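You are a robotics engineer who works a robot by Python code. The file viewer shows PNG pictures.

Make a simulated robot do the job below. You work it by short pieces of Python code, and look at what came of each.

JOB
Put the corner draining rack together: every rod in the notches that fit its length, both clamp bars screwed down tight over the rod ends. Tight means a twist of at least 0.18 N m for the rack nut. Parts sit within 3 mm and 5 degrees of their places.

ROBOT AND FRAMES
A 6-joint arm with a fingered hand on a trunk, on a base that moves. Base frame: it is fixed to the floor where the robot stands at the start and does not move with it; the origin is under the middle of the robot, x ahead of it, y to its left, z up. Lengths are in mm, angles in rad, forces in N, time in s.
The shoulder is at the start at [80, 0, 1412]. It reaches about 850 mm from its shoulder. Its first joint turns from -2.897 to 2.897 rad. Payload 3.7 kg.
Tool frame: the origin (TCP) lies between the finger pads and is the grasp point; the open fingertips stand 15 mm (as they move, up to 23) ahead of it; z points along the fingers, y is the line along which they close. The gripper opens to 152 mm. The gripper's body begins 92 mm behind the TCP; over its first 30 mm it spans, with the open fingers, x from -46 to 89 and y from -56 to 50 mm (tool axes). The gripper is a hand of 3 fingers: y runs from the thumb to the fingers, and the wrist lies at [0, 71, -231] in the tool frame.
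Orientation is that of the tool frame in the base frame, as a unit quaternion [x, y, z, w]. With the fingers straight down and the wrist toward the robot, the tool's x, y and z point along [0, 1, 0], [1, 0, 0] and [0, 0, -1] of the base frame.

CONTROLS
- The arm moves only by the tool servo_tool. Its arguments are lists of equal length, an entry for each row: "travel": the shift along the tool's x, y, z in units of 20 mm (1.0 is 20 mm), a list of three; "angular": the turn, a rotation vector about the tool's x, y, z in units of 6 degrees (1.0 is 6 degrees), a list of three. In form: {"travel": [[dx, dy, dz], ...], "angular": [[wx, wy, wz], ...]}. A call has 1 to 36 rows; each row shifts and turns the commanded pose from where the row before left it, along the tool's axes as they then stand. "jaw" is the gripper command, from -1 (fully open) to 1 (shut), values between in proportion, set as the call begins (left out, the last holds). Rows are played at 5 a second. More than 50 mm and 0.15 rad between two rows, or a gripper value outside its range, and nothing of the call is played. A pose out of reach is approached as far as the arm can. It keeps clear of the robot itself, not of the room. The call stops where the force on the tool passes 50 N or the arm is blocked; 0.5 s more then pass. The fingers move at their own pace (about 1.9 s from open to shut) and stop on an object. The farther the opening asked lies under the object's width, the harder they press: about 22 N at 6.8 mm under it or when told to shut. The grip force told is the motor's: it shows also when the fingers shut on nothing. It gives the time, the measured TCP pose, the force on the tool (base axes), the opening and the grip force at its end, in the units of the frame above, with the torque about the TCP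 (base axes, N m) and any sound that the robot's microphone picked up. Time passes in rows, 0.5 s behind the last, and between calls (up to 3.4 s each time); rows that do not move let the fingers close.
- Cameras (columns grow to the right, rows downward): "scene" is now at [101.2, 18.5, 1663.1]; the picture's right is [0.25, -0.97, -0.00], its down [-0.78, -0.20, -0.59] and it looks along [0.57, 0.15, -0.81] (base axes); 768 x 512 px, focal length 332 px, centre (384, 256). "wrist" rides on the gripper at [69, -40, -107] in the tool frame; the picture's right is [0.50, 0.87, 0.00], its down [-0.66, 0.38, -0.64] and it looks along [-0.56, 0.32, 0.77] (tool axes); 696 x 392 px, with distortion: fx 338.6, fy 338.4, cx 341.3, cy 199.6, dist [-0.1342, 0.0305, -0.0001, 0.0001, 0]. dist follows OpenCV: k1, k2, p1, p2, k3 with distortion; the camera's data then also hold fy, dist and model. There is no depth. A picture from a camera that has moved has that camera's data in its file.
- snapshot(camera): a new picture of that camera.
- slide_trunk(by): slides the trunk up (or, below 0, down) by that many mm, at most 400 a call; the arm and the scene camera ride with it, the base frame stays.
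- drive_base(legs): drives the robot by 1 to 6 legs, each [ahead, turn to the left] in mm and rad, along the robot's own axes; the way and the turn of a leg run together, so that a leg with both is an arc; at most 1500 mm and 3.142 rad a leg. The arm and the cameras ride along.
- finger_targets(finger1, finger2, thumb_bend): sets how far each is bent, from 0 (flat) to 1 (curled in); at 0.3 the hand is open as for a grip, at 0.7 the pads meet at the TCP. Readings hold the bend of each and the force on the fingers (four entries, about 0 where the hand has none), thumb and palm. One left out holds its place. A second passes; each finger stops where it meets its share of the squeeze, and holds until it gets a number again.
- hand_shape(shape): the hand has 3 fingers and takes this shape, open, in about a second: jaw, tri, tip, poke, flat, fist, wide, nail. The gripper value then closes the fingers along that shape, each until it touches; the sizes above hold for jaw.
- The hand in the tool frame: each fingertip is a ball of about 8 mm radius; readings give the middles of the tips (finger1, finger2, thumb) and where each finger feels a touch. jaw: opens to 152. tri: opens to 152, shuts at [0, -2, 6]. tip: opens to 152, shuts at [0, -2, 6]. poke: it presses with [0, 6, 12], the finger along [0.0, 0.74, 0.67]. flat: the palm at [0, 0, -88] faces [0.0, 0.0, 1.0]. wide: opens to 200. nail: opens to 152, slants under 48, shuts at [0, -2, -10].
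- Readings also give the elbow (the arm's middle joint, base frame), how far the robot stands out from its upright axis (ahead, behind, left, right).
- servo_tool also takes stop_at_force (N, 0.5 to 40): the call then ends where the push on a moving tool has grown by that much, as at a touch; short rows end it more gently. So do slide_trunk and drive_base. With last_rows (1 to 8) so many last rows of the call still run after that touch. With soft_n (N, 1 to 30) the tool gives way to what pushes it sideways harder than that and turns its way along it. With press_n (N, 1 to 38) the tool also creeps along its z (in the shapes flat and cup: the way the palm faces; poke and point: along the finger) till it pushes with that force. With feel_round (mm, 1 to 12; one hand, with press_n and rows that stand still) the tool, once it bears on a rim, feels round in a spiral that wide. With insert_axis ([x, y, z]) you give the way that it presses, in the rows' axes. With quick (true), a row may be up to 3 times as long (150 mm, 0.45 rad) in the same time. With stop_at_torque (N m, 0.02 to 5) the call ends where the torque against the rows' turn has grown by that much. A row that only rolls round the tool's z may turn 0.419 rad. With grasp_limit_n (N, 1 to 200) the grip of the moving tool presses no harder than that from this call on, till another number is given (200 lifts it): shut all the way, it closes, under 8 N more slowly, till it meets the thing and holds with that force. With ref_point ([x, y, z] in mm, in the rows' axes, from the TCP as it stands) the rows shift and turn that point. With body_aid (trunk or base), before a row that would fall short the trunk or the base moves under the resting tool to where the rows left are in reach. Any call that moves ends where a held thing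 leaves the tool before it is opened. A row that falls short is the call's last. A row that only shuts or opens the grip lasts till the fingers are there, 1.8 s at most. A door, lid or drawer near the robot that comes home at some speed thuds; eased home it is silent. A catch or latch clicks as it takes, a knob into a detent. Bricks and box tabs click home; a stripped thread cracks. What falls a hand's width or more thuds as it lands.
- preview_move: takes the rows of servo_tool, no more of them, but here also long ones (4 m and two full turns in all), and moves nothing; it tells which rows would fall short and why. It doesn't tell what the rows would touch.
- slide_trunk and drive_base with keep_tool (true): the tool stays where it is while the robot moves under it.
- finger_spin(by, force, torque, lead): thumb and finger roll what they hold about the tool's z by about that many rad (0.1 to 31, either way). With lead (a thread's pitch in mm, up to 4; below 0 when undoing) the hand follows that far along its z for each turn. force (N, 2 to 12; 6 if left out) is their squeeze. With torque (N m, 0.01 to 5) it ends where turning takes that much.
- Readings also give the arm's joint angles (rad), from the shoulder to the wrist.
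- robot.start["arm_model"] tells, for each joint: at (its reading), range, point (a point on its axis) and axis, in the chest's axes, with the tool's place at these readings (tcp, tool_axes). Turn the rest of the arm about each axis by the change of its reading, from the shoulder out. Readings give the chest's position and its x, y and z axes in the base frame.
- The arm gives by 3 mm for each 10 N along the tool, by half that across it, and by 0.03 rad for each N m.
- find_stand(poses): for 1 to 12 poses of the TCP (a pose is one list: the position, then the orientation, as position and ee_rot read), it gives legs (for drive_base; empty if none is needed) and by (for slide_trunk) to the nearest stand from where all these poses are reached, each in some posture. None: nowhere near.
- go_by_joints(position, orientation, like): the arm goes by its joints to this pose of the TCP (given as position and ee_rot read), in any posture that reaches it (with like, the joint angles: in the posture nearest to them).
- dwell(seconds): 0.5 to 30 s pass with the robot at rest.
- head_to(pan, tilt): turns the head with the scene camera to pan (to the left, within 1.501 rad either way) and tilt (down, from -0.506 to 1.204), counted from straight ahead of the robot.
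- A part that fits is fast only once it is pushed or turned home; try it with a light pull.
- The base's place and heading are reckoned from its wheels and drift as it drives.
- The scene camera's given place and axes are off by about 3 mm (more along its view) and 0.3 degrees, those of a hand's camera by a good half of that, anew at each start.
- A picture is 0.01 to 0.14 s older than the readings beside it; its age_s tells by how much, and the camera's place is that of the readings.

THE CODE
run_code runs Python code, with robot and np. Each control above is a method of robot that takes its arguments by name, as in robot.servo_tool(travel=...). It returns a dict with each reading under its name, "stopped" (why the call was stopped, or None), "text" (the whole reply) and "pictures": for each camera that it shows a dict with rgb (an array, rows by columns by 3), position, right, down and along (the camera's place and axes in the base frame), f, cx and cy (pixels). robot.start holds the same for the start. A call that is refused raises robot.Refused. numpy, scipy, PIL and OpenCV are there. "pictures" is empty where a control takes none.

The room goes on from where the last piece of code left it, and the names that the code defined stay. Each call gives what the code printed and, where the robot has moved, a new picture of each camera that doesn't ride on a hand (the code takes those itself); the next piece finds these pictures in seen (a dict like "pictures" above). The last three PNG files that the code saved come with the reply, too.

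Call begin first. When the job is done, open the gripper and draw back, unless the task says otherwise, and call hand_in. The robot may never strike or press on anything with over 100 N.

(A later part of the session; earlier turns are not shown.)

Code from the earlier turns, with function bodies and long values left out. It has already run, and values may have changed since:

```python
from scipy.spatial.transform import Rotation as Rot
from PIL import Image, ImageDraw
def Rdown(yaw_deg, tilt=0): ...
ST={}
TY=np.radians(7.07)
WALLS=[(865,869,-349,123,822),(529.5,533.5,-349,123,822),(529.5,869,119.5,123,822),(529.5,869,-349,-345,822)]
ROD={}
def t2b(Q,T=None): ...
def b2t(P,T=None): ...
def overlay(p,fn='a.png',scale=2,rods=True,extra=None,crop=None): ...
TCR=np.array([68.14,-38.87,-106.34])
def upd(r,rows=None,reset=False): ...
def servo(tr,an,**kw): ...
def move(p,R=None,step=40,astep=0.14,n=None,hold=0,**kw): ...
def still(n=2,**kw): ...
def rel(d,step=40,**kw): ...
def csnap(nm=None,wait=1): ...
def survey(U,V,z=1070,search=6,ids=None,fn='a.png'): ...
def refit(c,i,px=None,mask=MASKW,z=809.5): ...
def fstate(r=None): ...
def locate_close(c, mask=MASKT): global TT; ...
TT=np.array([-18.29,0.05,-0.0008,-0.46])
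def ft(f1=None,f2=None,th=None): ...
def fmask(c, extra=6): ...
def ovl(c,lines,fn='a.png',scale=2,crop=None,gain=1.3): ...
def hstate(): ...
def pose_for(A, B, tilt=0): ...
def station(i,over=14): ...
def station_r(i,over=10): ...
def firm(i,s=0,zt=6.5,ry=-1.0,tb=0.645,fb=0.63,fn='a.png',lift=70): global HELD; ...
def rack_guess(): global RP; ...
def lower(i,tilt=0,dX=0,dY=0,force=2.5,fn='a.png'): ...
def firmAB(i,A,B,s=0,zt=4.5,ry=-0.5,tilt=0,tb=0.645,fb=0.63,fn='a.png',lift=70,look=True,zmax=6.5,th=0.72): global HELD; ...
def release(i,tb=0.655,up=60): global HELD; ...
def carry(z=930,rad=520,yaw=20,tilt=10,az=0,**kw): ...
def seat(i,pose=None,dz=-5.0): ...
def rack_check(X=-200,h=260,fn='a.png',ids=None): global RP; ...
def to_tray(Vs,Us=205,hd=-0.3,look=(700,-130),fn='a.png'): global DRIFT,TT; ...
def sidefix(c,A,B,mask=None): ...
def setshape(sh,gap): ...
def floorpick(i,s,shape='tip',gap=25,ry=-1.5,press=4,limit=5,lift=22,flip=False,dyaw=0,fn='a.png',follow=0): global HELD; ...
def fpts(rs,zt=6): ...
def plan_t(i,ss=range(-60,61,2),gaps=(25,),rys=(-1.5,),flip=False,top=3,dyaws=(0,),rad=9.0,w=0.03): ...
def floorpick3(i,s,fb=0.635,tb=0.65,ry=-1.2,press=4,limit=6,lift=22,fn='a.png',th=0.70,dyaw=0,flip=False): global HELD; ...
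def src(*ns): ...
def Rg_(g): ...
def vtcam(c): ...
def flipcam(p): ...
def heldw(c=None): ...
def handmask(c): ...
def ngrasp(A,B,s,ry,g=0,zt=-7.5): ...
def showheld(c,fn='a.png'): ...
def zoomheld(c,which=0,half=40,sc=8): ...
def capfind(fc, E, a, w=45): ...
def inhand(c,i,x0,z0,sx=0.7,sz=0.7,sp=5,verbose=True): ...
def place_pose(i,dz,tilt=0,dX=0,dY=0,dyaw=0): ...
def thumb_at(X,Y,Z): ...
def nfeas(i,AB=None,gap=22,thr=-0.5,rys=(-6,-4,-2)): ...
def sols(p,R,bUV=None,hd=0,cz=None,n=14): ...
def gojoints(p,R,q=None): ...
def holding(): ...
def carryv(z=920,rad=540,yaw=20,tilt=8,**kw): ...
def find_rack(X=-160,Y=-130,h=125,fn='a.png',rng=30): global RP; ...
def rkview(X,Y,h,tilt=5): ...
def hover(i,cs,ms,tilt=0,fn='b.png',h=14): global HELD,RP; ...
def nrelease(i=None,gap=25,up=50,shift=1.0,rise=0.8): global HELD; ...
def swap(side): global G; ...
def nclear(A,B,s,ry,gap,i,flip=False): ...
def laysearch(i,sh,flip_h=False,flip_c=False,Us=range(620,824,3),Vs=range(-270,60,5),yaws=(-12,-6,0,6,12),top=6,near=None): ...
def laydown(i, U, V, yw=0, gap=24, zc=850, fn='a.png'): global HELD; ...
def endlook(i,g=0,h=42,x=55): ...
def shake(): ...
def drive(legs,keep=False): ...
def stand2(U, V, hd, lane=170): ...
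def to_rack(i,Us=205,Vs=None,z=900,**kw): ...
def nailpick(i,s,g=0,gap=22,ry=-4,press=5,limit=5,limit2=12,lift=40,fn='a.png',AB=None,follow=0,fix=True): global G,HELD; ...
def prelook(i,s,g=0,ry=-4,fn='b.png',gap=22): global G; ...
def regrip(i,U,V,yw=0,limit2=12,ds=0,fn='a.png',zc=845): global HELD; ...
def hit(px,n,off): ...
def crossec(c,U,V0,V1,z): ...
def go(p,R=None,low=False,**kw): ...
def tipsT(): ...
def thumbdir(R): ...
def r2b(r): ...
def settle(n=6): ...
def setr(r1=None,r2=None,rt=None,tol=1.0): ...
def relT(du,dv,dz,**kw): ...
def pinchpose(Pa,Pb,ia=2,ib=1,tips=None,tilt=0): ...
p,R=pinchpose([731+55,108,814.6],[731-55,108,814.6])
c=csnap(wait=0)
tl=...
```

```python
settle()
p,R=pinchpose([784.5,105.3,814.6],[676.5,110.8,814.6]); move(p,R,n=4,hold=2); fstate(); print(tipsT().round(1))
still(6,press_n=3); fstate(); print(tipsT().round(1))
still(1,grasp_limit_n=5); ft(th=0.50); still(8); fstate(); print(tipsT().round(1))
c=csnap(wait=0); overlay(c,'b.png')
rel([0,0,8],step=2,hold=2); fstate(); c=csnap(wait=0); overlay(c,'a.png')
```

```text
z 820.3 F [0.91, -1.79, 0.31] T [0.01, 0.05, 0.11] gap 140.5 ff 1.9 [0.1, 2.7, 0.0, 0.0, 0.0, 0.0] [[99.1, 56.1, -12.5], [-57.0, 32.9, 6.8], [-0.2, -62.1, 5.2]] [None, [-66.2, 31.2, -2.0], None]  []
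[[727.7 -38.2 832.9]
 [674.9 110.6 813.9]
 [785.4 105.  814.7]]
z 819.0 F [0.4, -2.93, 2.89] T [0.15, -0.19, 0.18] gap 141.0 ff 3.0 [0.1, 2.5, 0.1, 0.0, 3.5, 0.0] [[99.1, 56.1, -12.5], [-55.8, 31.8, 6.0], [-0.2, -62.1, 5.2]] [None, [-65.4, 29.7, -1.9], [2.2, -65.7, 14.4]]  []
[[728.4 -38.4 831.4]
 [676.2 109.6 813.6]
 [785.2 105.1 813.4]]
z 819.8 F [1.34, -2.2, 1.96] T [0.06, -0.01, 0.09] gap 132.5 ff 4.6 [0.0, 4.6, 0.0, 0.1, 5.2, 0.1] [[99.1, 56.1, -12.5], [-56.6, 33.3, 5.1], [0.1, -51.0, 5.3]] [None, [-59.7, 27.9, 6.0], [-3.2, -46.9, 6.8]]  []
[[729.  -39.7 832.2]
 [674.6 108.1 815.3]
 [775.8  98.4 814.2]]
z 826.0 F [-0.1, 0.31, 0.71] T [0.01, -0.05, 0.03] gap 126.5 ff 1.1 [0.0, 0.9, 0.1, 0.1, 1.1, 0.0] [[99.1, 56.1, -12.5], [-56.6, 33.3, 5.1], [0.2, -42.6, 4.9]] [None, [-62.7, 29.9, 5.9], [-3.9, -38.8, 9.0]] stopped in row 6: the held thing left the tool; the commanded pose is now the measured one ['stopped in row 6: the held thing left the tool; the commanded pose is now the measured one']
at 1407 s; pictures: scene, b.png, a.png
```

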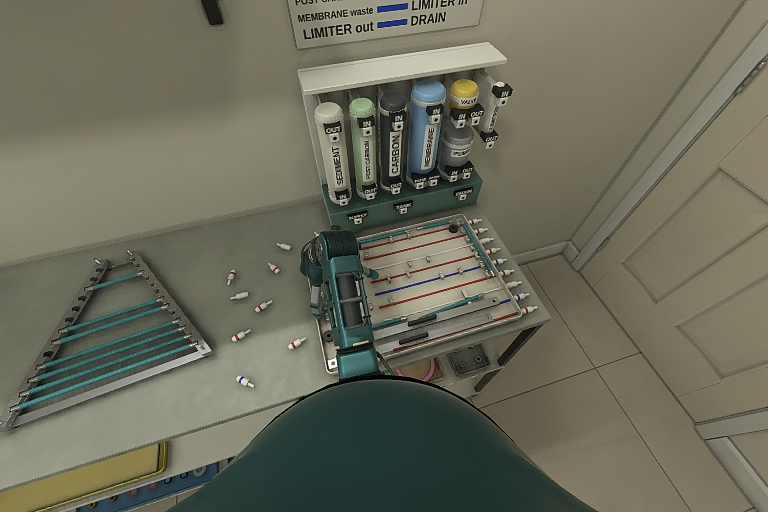

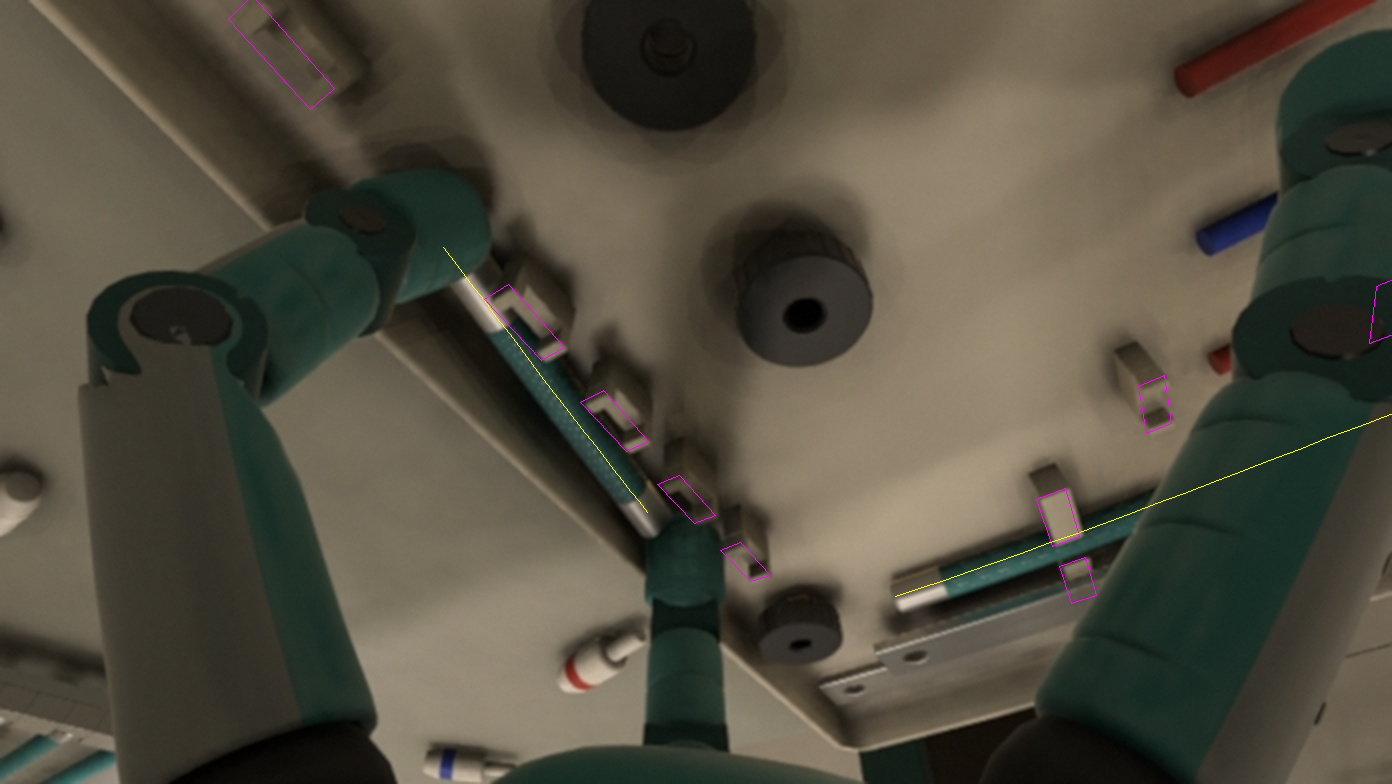

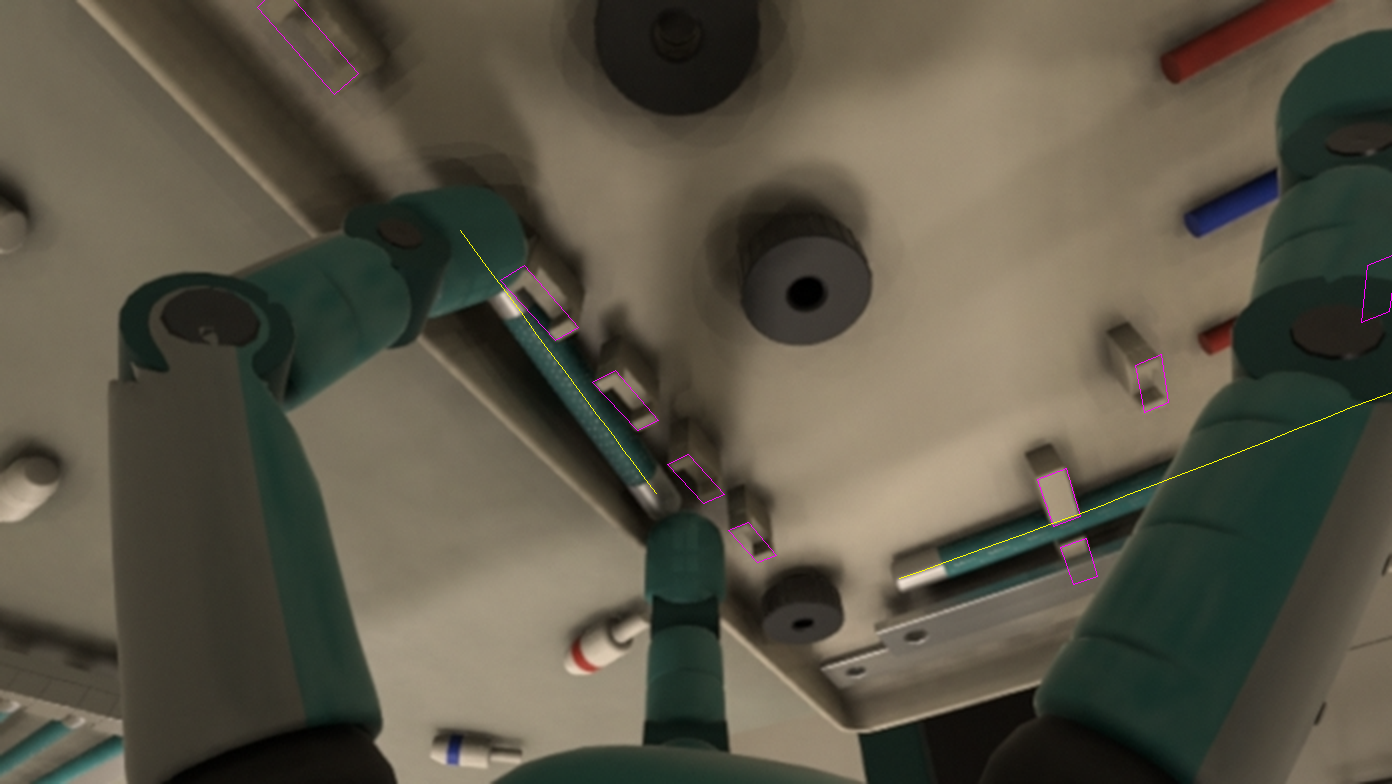

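```python
rel([0,0,20],step=4); still(1,grasp_limit_n=200); rel([0,0,40])
ft(1.0,0.40,0.40); tp=settle(10); print(tp)
p,R=pinchpose([728+55,108,850],[728-55,108,850],tilt=0); 
for tl in (14,-14):
    p,R=pinchpose([728+55,108,850],[728-55,108,850],tilt=tl); print(tl,R[:,2].round(2),b2t(p-R[:,2]*90).round(),sols(p,R))
p,R=pinchpose([728+55,108,850],[728-55,108,850],tilt=0); go(p,R,step=15); c=csnap(wait=2); locate_close(c,fmask(c)); 
ROD[0]=[np.array([770,104,809.5]),np.array([683,113.5,809.5])]; refit(c,0,mask=np.zeros((392,696),np.uint8)); overlay(c,'a.png')
```

```text
[[-19.  -10.6 -46.3]
 [-56.1  31.7   6. ]
 [ -0.1 -52.4   0.5]]
14 [-0.08  0.23 -0.97] [740.  57. 933.] [([-0.08, 0.39, 0.0, 1.59, 0.68, -1.51, 2.55], 0.45)]
-14 [-0.02 -0.25 -0.97] [740. 102. 947.] [([-0.36, 0.4, 0.0, 1.71, 0.12, -1.58, 2.6], 0.41)]
close fix 3 [-0.28  0.21  0.   -0.08]
rod 0 [765.6 104.7 809.5] [678.6 113.7 809.5] moved [-4.4  0.7  0. ] [-4.4  0.2  0. ] L 86.9 13 1 0 10.4
at 1417 s; pictures: scene, a.png
```

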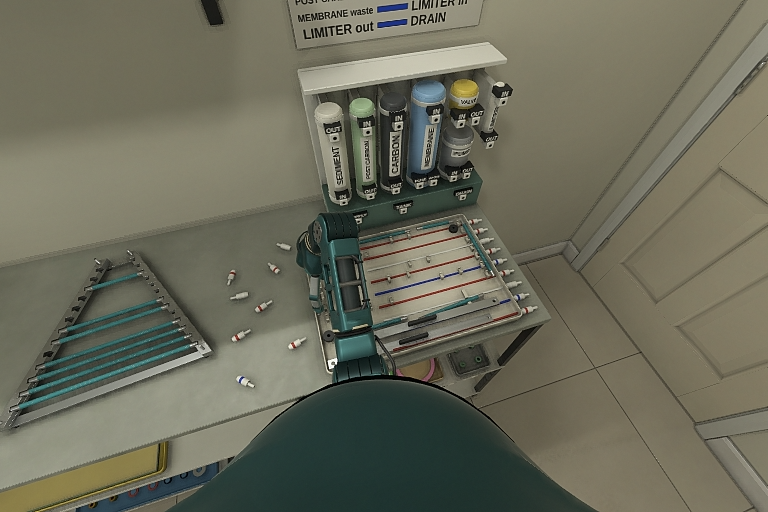

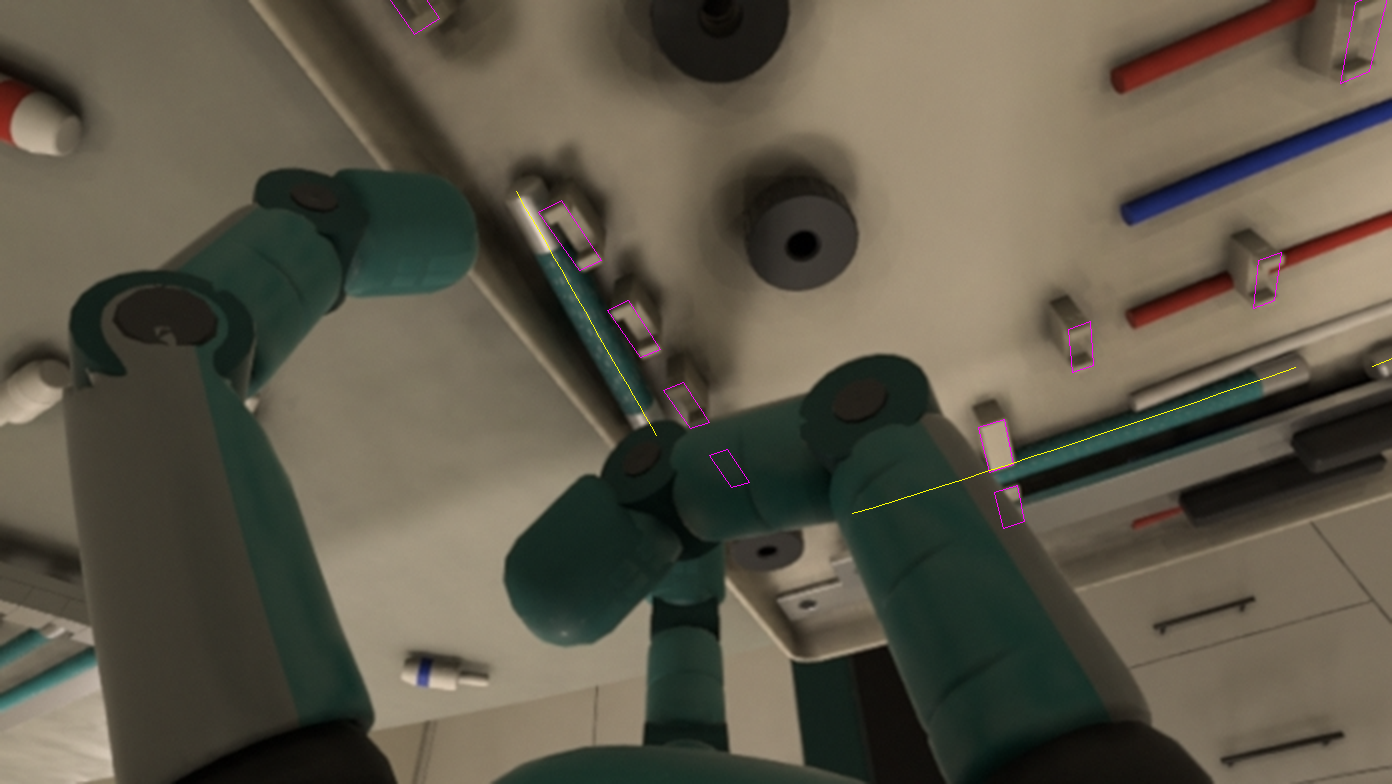

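```python
ft(th=0.30); settle(); ft(th=0.41); tp=settle(8); print(tp,np.linalg.norm(tp[1]-tp[2]))
tp=setr(None,None,62.5,tol=1.3); d=np.linalg.norm(tp[1]-tp[2]); print(d)
N=np.array([668.6,111.5,813.2]); a=np.array([773.5+3,106.2,813.2])-N; a/=np.linalg.norm(a)
p,R=pinchpose(N+a*d,N,tilt=14); go(p+[0,0,35],R,step=15,astep=0.06); move(p+[0,0,16],R,step=8,hold=2); print(tipsT().round(1))
move(p+[0,0,-3],R,step=1.2,stop_at_force=2.2); still(2); fstate(); print(tipsT().round(1)); c=csnap(wait=0); overlay(c,'a.png')
```

```text
[[-19.  -10.6 -46.3]
 [-56.1  31.7   6. ]
 [  0.2 -49.5  -0.6]] 99.02873320405548
tips [[-19.0, -10.6, -46.3], [-56.1, 31.7, 6.0], [0.1, -55.3, 1.0]] r [21.8 64.4 55.3] [0.    0.    0.355]
103.6939728238821
[[726.5  88.5 875.9]
 [668.2 111.2 829.1]
 [772.9 106.1 829.7]]
z 826.0 F [-0.5, -0.83, 3.96] T [0.13, 0.25, 0.09] gap 53.2 ff 2.5 [0.0, 4.5, 0.0, 0.0, 0.0, 0.1] [[-19.0, -10.6, -46.3], [-58.7, 32.6, 5.0], [0.1, -55.3, 1.0]] [None, [-62.3, 32.5, 14.0], None]  []
[[725.   89.1 876.2]
 [665.7 113.1 831.7]
 [771.3 106.9 829.9]]
at 1438 s; pictures: scene, a.png
```

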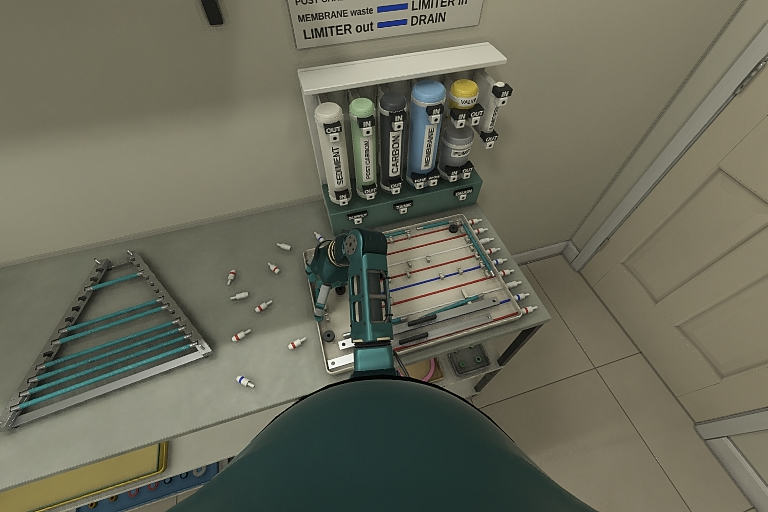

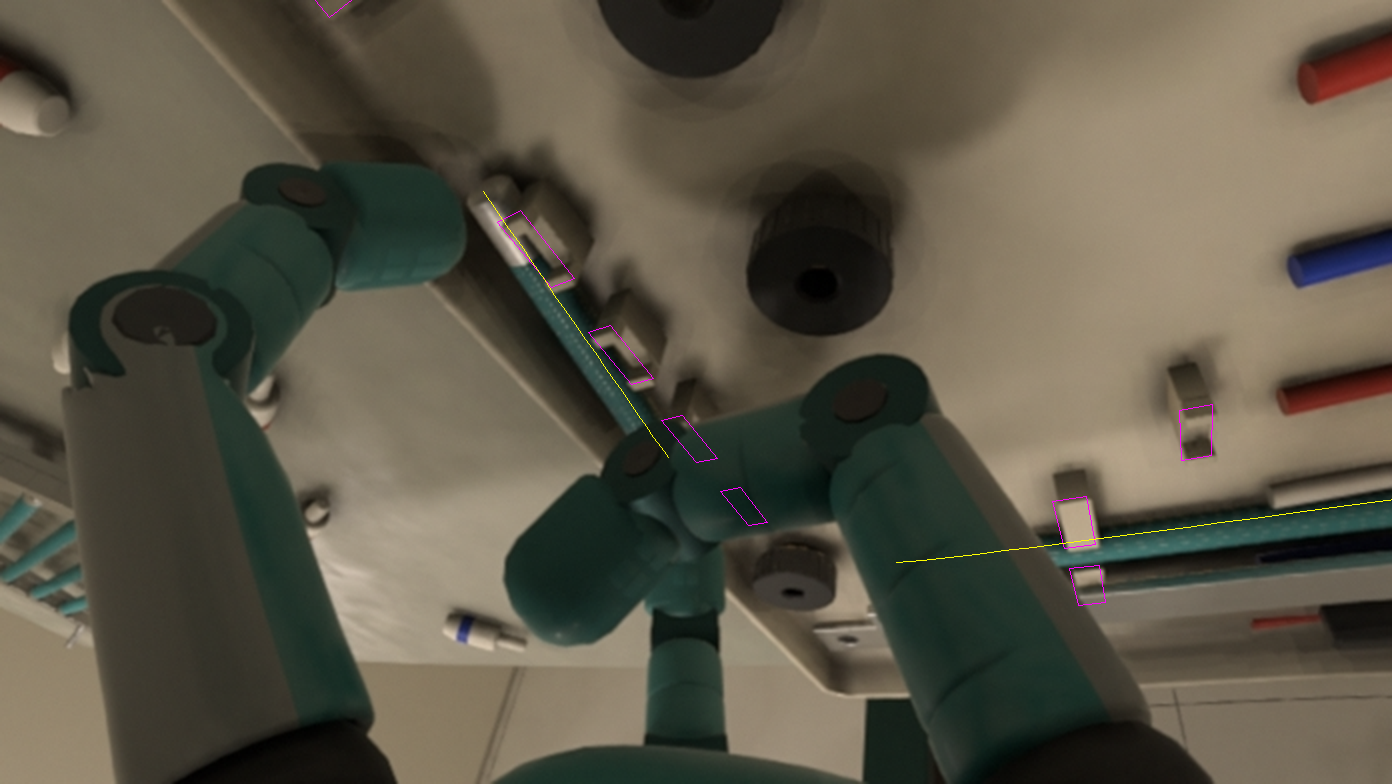

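```python
rel([0,0,15],step=4); rel([0,0,80]); go(t2b([690,-20,950]),Rdown(np.degrees(TY)+10,0))
upd(robot.hand_shape(shape='wide')); settle()
ims=[]
for b_ in (0.1,0.2,0.3):
    ft(0.0,0.0,b_); tp=settle(8); c=csnap(); print(b_,tp.tolist()); ims.append(Image.fromarray(np.clip(c['rgb']*1.5,0,255).astype(np.uint8)).crop((0,0,220,220)).resize((440,440),Image.LANCZOS))
I=Image.new('RGB',(1320,440)); [I.paste(im,(440*k,0)) for k,im in enumerate(ims)]; I.save('a.png')
```

```text
0.1 [[100.2, 58.0, -12.0], [-99.0, 57.0, -12.6], [-1.2, -106.6, -6.9]]
0.2 [[100.2, 58.0, -12.0], [-99.0, 57.0, -12.6], [-0.4, -96.4, -0.2]]
0.3 [[100.2, 58.0, -12.0], [-99.0, 57.0, -12.6], [0.0, -88.8, 5.1]]
at 1450 s; pictures: scene, a.png
```

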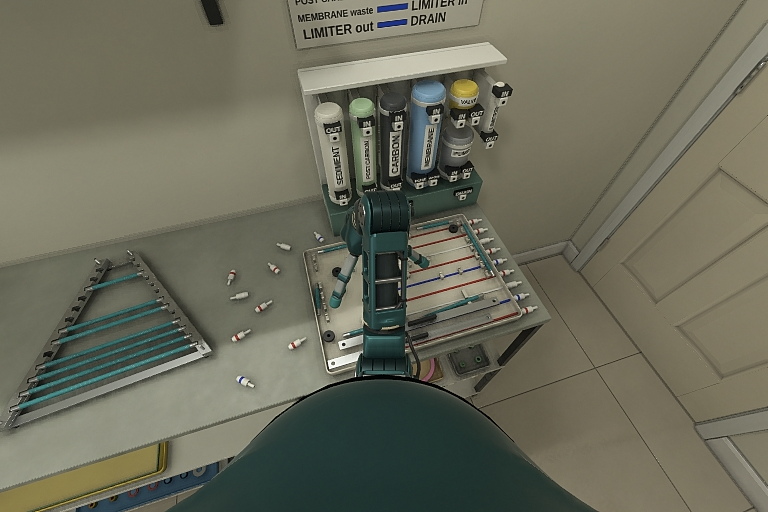

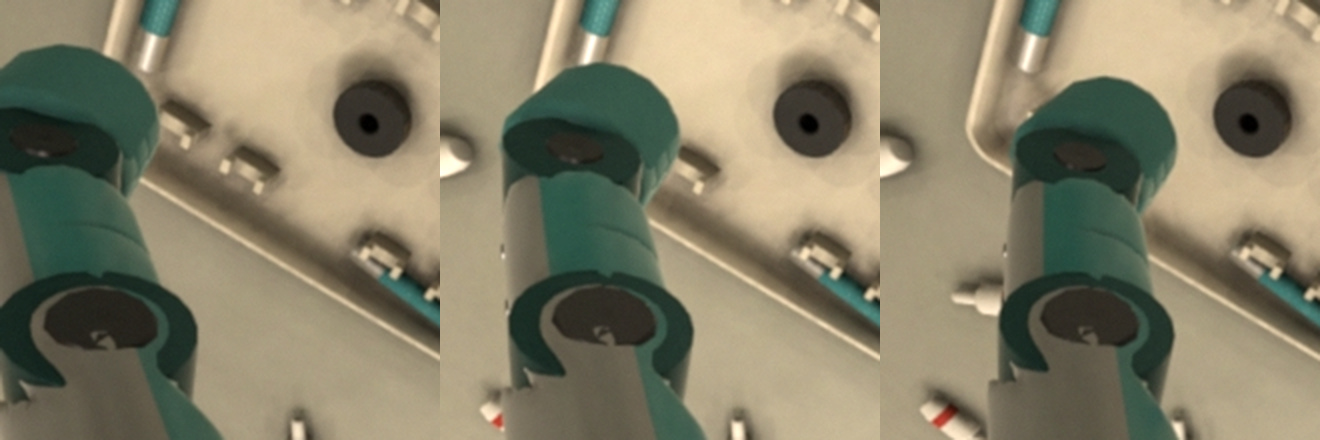

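```python
for b_,tip,pxs in ((0.1,(-106.6,-6.9),((43,141),(100,320))),(0.2,(-96.4,-0.2),((135,148),(163,317))),(0.3,(-88.8,5.1),((199,156),(210,317)))):
    H=[hit(px,np.array([1.,0,0]),8.5) for px in pxs]; print(b_,[h.round(1)[1:] for h in H],'slant',np.degrees(np.arctan2(tip[0]-H[0][1],tip[1]-H[0][2])).round(1),np.hypot(tip[0]-H[0][1],tip[1]-H[0][2]).round(1))
print(ROD[8],ROD[1],ROD[5])
```

```text
0.1 [array([-98.3, -28.8]), array([-75.1, -53. ])] slant -20.8 23.4
0.2 [array([-90.6, -22. ]), array([-70.5, -49.1])] slant -14.8 22.6
0.3 [array([-84.1, -17.5]), array([-66.7, -46.3])] slant -11.7 23.0
[array([859.94124345,  82.63621671, 809.50004567]), array([ 860.33488144, -179.24977225,  809.50010885])] [array([ 860.79836667, -202.7590742 ,  809.50001042]), array([ 857.63134272, -311.60867086,  809.50001346])] [array([ 851.15679439, -337.29391576,  809.50015708]), array([ 654.65703925, -336.98371088,  809.50020612])]
at 1450 s; pictures: none, as the robot has not moved
```

```python
def ptr_pose(P,yaw=10,tilt=-10,k=2,tip=None):
    tip=np.array(ST['r']['fingertips'][k]) if tip is None else tip
    R=Rdown(np.degrees(TY+TT[2])+yaw,0)
    e={0:np.array([0.866,0.5,0]),1:np.array([-0.866,0.5,0]),2:np.array([0,-1.,0])}[k]
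    R=R@Rot.from_rotvec(np.cross([0,0,1.],e)*np.radians(tilt)).as_matrix()
    return t2b(np.array(P,float))-R@tip,R
def tipT(k=2): return tipsT()[k].round(1)
def ptrcircle(k=2): return [[ST['p']+ST['R']@np.array(ST['r']['fingertips'][k])+8*np.array([np.cos(a),np.sin(a),0]) for a in np.linspace(0,6.3,24)]]
for P in ((856,-75,822),(856,-30,822),(856,-150,812),(820,-150,830)):
    p,R=ptr_pose(P); print(b2t(p).round(),[b2t(p+R@t).round().tolist() for t in np.array(ST['r']['fingertips'])],b2t(p+R@TCR).round(),b2t(p+R@[0,71,-231]).round(),sols(p,R,n=6))
p,R=ptr_pose([850,-75,880]); go(p,R); p,R=ptr_pose([856.5,-75,845]); go(p,R,step=15); c=csnap(wait=2); locate_close(c,fmask(c)); overlay(c,'a.png',extra=ptrcircle())
```

```text
[771. -90. 842.] [[734.0, -198.0, 864.0], [700.0, -2.0, 865.0], [856.0, -75.0, 822.0]] [ 838. -147.  940.] [ 741.  -95. 1082.] [([0.06, 0.64, 0.0, 1.24, 0.26, -1.42, 2.63], 0.37)]
[771. -45. 842.] [[734.0, -153.0, 864.0], [700.0, 43.0, 865.0], [856.0, -30.0, 822.0]] [ 838. -102.  940.] [ 741.  -50. 1082.] [([-0.03, 0.59, 0.0, 1.33, 0.22, -1.44, 2.72], 0.28)]
[ 771. -165.  832.] [[734.0, -273.0, 854.0], [700.0, -77.0, 855.0], [856.0, -150.0, 812.0]] [ 838. -222.  930.] [ 741. -170. 1072.] [([0.19, 0.75, 0.0, 0.99, 0.32, -1.32, 2.46], 0.54)]
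[ 735. -165.  850.] [[698.0, -273.0, 872.0], [664.0, -77.0, 873.0], [820.0, -150.0, 830.0]] [ 802. -222.  948.] [ 705. -170. 1090.] [([0.23, 0.64, 0.0, 1.27, 0.33, -1.49, 2.49], 0.51)]
close fix 10 [ 0.42 -0.24  0.    0.28]
at 1453 s; pictures: scene, a.png
```

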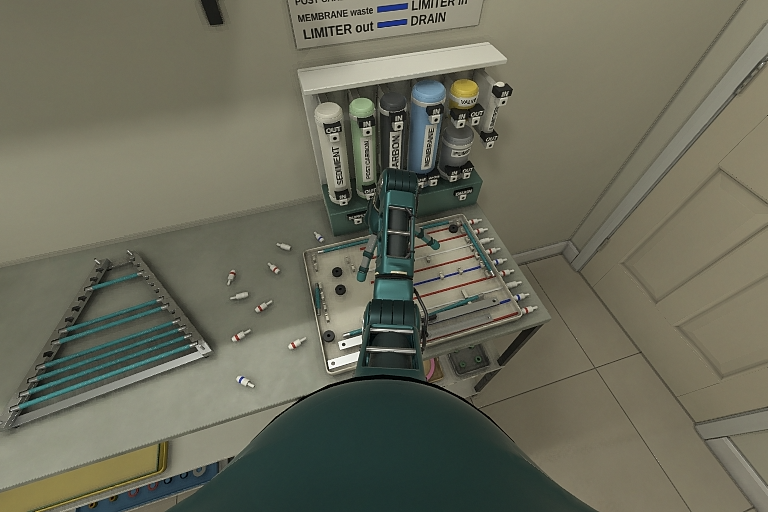

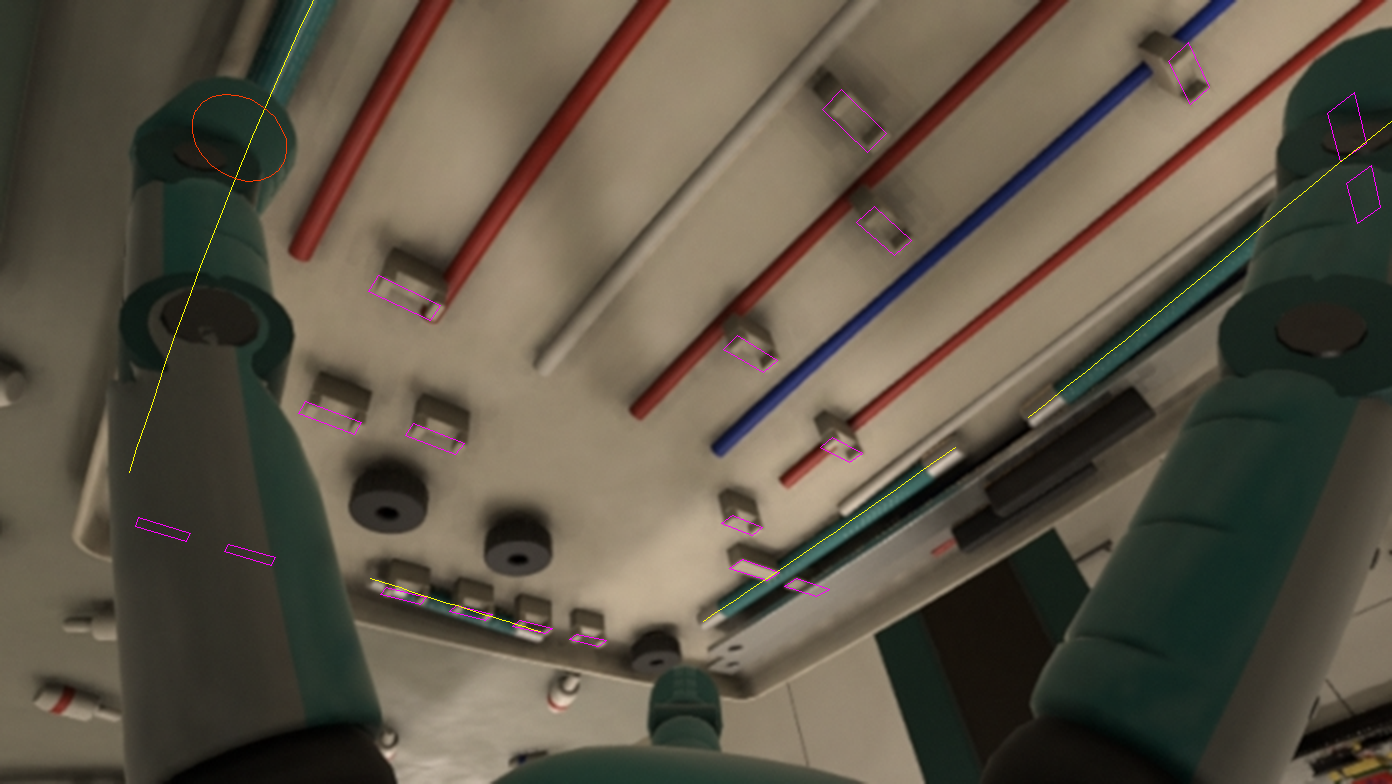

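```python
def touchT(k=2):
    t=ST['r'].get('touch'); 
    return None if not t or t[k] is None else b2t(ST['p']+ST['R']@np.array(t[k])).round(1)
def pstate(k=2):
    r=ST['r']; F=np.array(r.get('mean force') or r['force']); Rt=Rot.from_rotvec([0,0,TY+TT[2]]).as_matrix()
    print('tip',tipT(k),'touch',touchT(k),'F(U,V,z)',(Rt.T@F).round(1),'ff',r['finger forces'][[0,1,4][k]],(r['stopped'] or '')[:40])
def dirtool(du,dv,dz):
    d=t2b(np.array([du,dv,dz],float))-t2b(np.zeros(3)); return ST['R'].T@d
def pressmove(d,axis,F,step=1.5,pre=0,post=0):
    n=max(1,int(np.ceil(np.linalg.norm(d)/step))); tr=[[0,0,0]]*pre+[(dirtool(*d)/n/20).tolist()]*n+[[0,0,0]]*post
    ax=dirtool(*axis); ax/=np.linalg.norm(ax)
    for i in range(0,len(tr),36): r=servo(tr[i:i+36],[[0,0,0]]*len(tr[i:i+36]),press_n=F,insert_axis=ax.tolist())
    return r
p,R=ptr_pose([855.5,-75,832]); move(p,R,step=8,hold=1)
p,R=ptr_pose([855.5,-75,817]); move(p,R,step=1,stop_at_force=2); still(2); pstate()
pressmove([0,20,0],[0,0,-1],3,pre=3); pstate(); c=csnap(wait=0); ovl(c,[],'a.png',scale=1)
pressmove([0,22,0],[0,0,-1],3); pstate()
rel([0,0,25],step=5); p,R=ptr_pose([840,-190,860]); go(p,R); c=csnap(wait=2); overlay(c,'b.png')
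```

```text
tip [858.6 -76.  822.2] touch [866.6 -78.6 821.1] F(U,V,z) [-1.4 -0.3  1.3] ff 2.1 
tip [857.7 -56.5 822.8] touch [864.2 -56.5 820.1] F(U,V,z) [-2.8 -1.3  2.2] ff 4.3 
tip [859.1 -35.7 822.1] touch [864.  -35.5 817.4] F(U,V,z) [-2.  -1.4  3.1] ff 4.5
at 1469 s; pictures: scene, a.png, b.png
```

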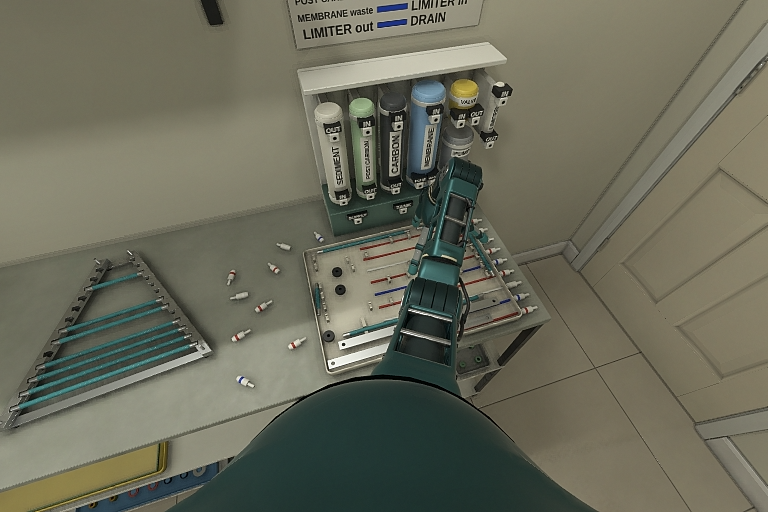

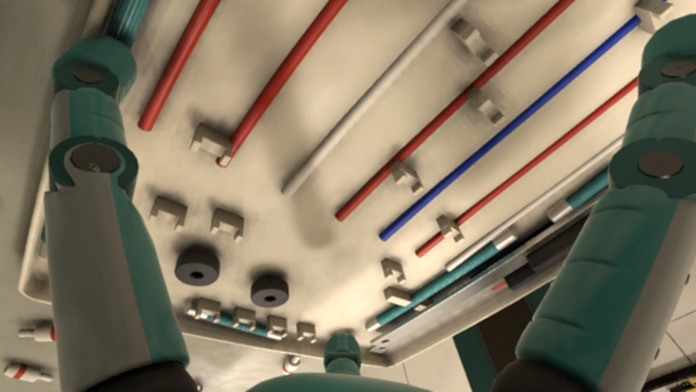

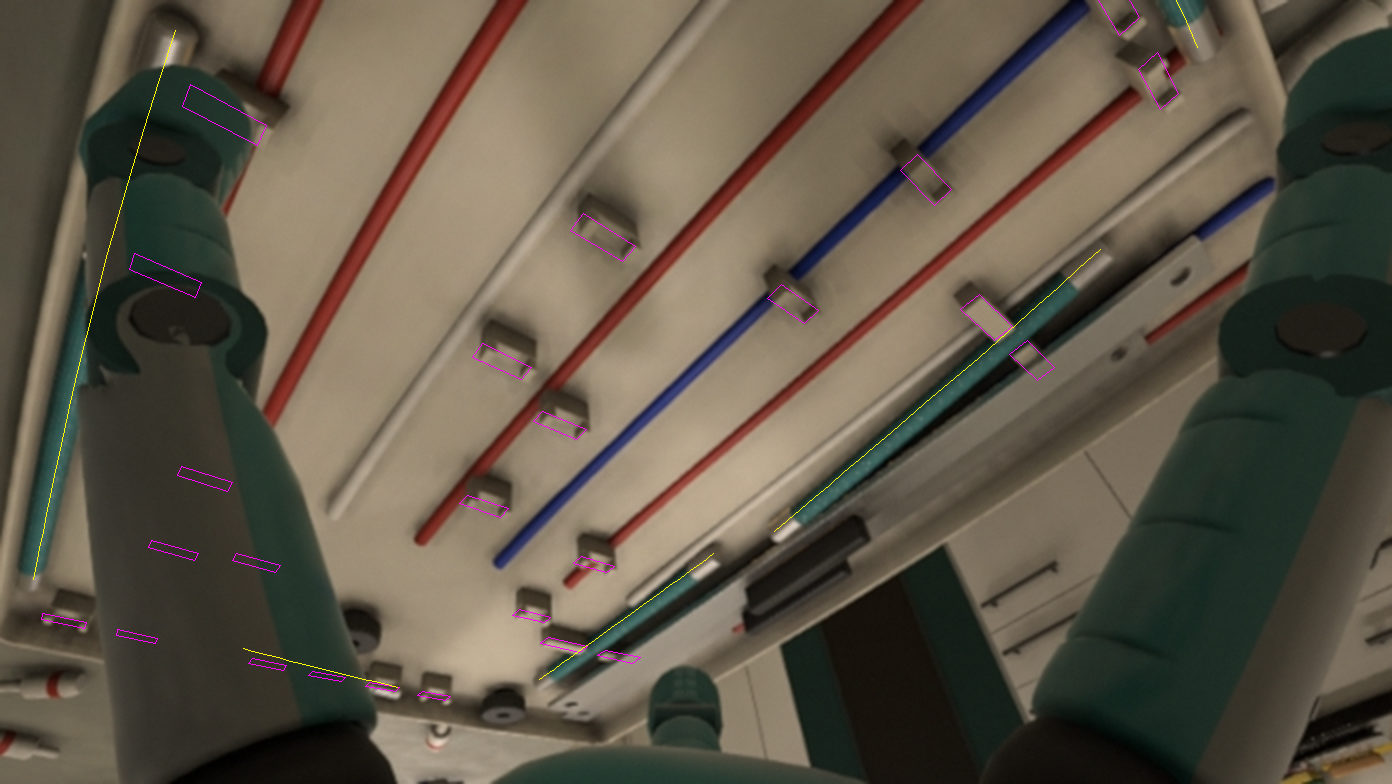

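```python
print(ST['r']['fingertips'])
rel([-20,0,15]); ft(0.0,0.0,0.0); tp=settle(8); print(tp)
p,R=ptr_pose([854.5,-75,850],tilt=-10); go(p,R); p,R=ptr_pose([854.5,-75,832]); move(p,R,step=8,hold=2); print(tipsT().round(1))
p,R=ptr_pose([854.5,-75,816]); move(p,R,step=1,stop_at_force=2); still(2); pstate(); print(ST['r']['fingertips'])
pressmove([0,20,0],[0,0,-1],3,pre=3); pstate()
pressmove([0,22,0],[0,0,-1],3); pstate()
rel([0,0,25],step=5); p,R=ptr_pose([835,-205,865]); go(p,R); c=csnap(wait=2); overlay(c,'b.png')
```

```text
[[100.2, 58.0, -12.0], [-99.0, 57.0, -12.6], [0.0, -95.0, 1.7]]
[[ 1.002e+02  5.800e+01 -1.200e+01]
 [-9.900e+01  5.700e+01 -1.260e+01]
 [-1.000e-01 -1.164e+02 -1.460e+01]]
[[ 702.8 -203.5  859.9]
 [ 668.8   -7.3  860.4]
 [ 854.6  -74.4  832.2]]
tip [852.7 -74.6 820.6] touch [859.4 -77.2 814.9] F(U,V,z) [-0.2  0.3  1.7] ff 2.8 
[[100.2, 58.0, -12.0], [-99.0, 57.0, -12.6], [-0.5, -113.6, -13.7]]
tip [850.5 -56.2 811.1] touch [854.7 -58.7 807.9] F(U,V,z) [-5.4 -1.4  1.4] ff 7.8 
tip [851.8 -35.3 812.2] touch [855.  -36.2 807.8] F(U,V,z) [-4.9 -1.5  2.1] ff 6.8
at 1490 s; pictures: scene, b.png
```

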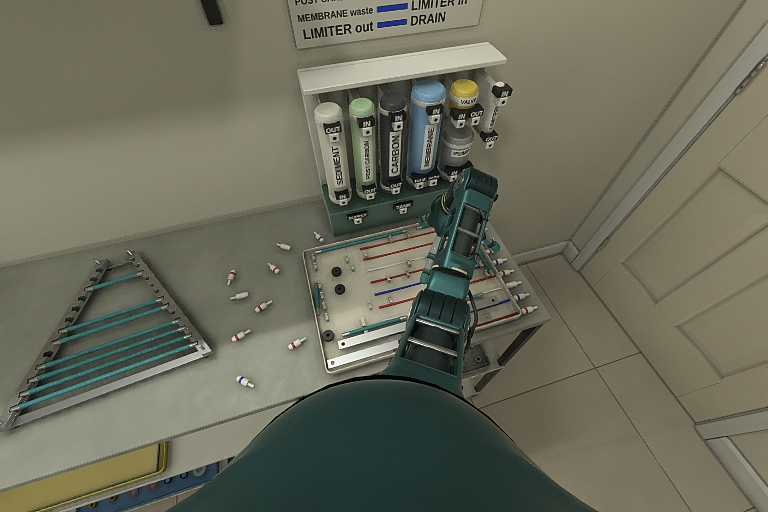

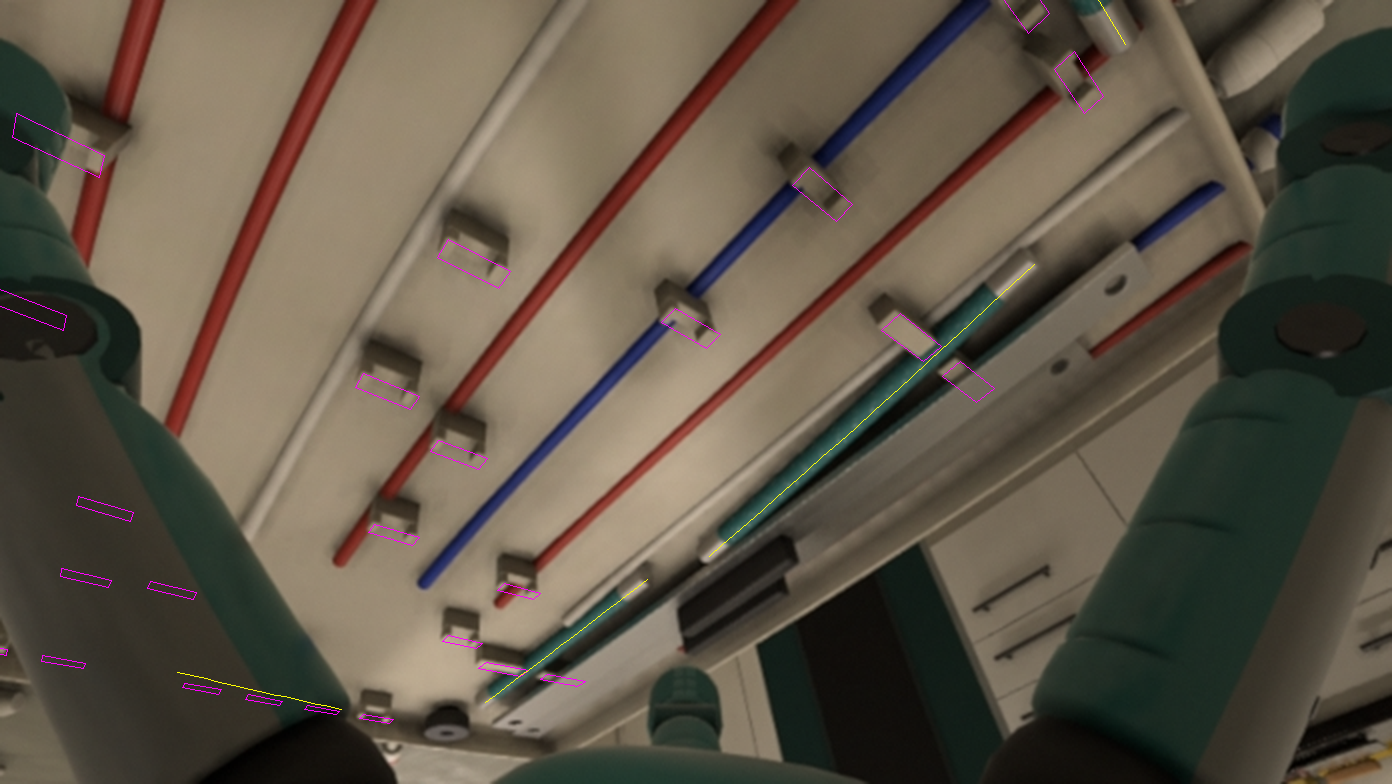

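```python
rel([-30,0,50]); c=survey(800,-110,z=1080,fn=None)
for i in (8,1): refit(c,i)
overlay(c,'a.png')
```

```text
tray 17 / 17 [-1.610789e+02 -1.451910e+01  7.800000e-03 -3.363000e-01] res px 0.52
rod 8 [861.9  87.  809.5] [ 861.1 -174.6  809.5] moved [ 2.   4.3 -0. ] [ 0.7  4.6 -0. ] L 261.6 37 1 1 8.9
rod 1 [ 860.9 -202.6  809.5] [ 857.6 -311.7  809.5] moved [0.1 0.2 0. ] [ 0.  -0.1  0. ] L 109.2 24 1 1 9.2
at 1494 s; pictures: scene, a.png
```

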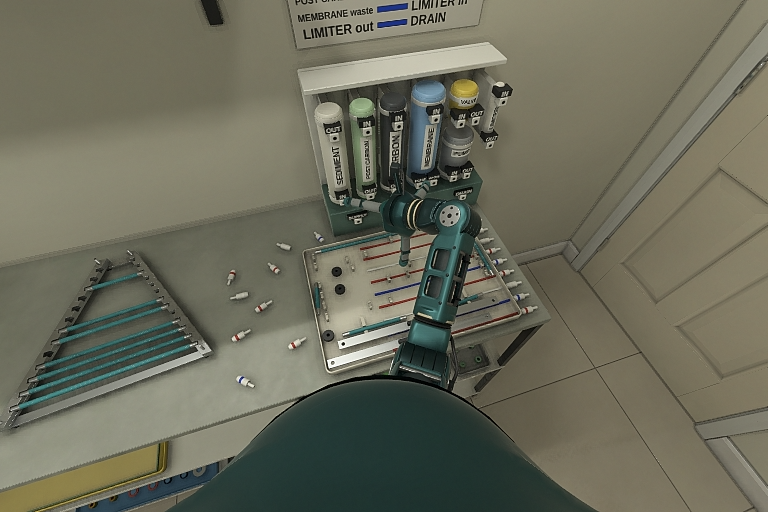

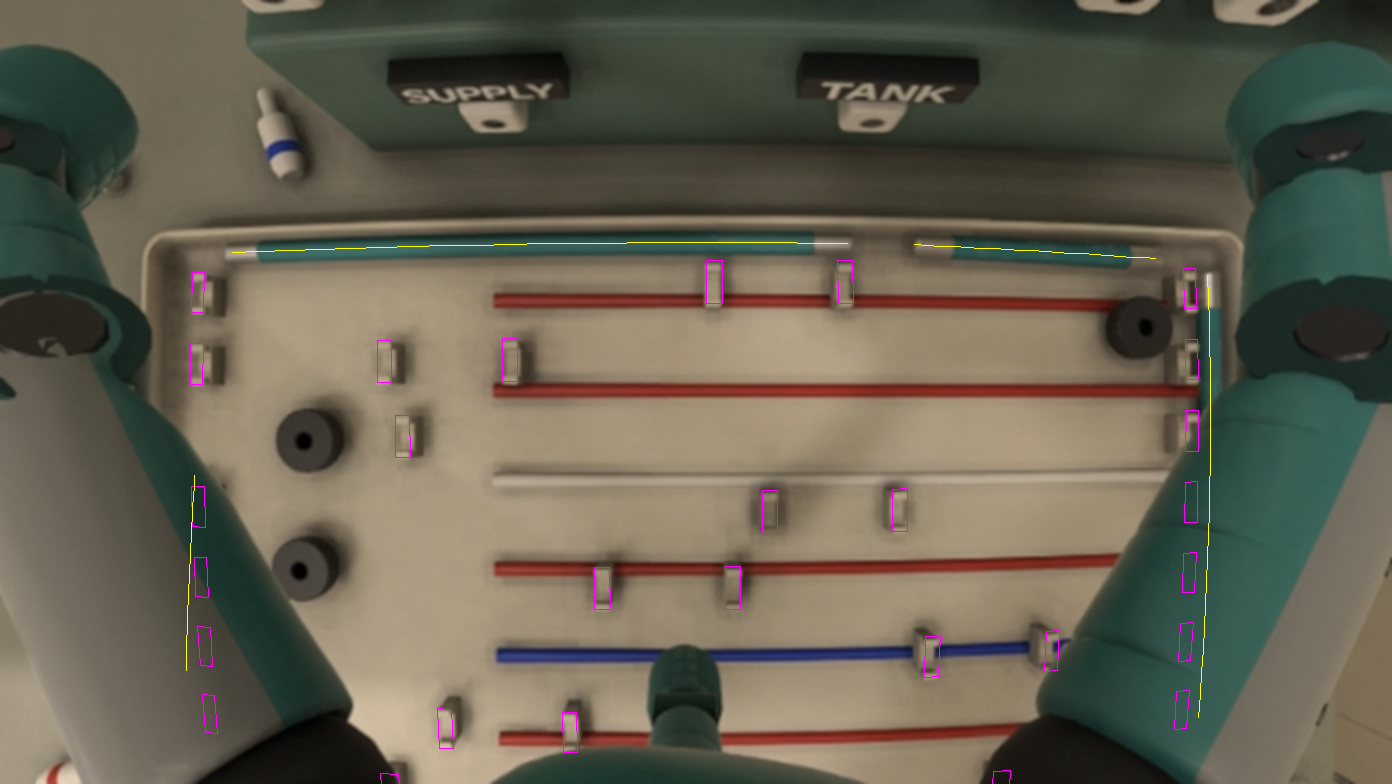

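```python
WALLS[0]=(866.3,870,-349,123,822)
ft(0.0,0.0,0.0); settle()
p,R=ptr_pose([835,-75,900],tilt=-7); go(p,R); p,R=ptr_pose([857.8,-75,850],tilt=-7); go(p,R); p,R=ptr_pose([857.8,-75,833],tilt=-7); move(p,R,step=8,hold=2); print(tipsT().round(1))
p,R=ptr_pose([857.8,-75,818],tilt=-7); move(p,R,step=0.8,stop_at_force=2); still(2); pstate()
if tipT()[2]>819.5:
    relT(0,0,-0.5,hold=2); pstate()
    relT(0,12,0,step=2,hold=2); pstate()
    relT(0,12,0,step=2,hold=2); pstate()
    relT(0,12,0,step=2,hold=2); pstate()
rel([0,0,25],step=5); c=survey(790,-110,z=1080,fn=None); refit(c,8); overlay(c,'a.png')
```

```text
[[ 705.7 -202.8  852.1]
 [ 671.5   -7.5  852. ]
 [ 857.8  -75.   832.2]]
tip [853.5 -76.9 818.2] touch [860.3 -74.2 812.7] F(U,V,z) [-0.5  0.1  2.1] ff 3.4 
tray 19 / 19 [-1.613691e+02 -1.483750e+01  7.000000e-03  9.720000e-02] res px 0.42
rod 8 [858.3  87.1 809.5] [ 857.4 -174.9  809.5] moved [-3.6  0.1  0. ] [-3.6 -0.3  0. ] L 262.0 38 1 1 9.5
at 1512 s; pictures: scene, a.png
```

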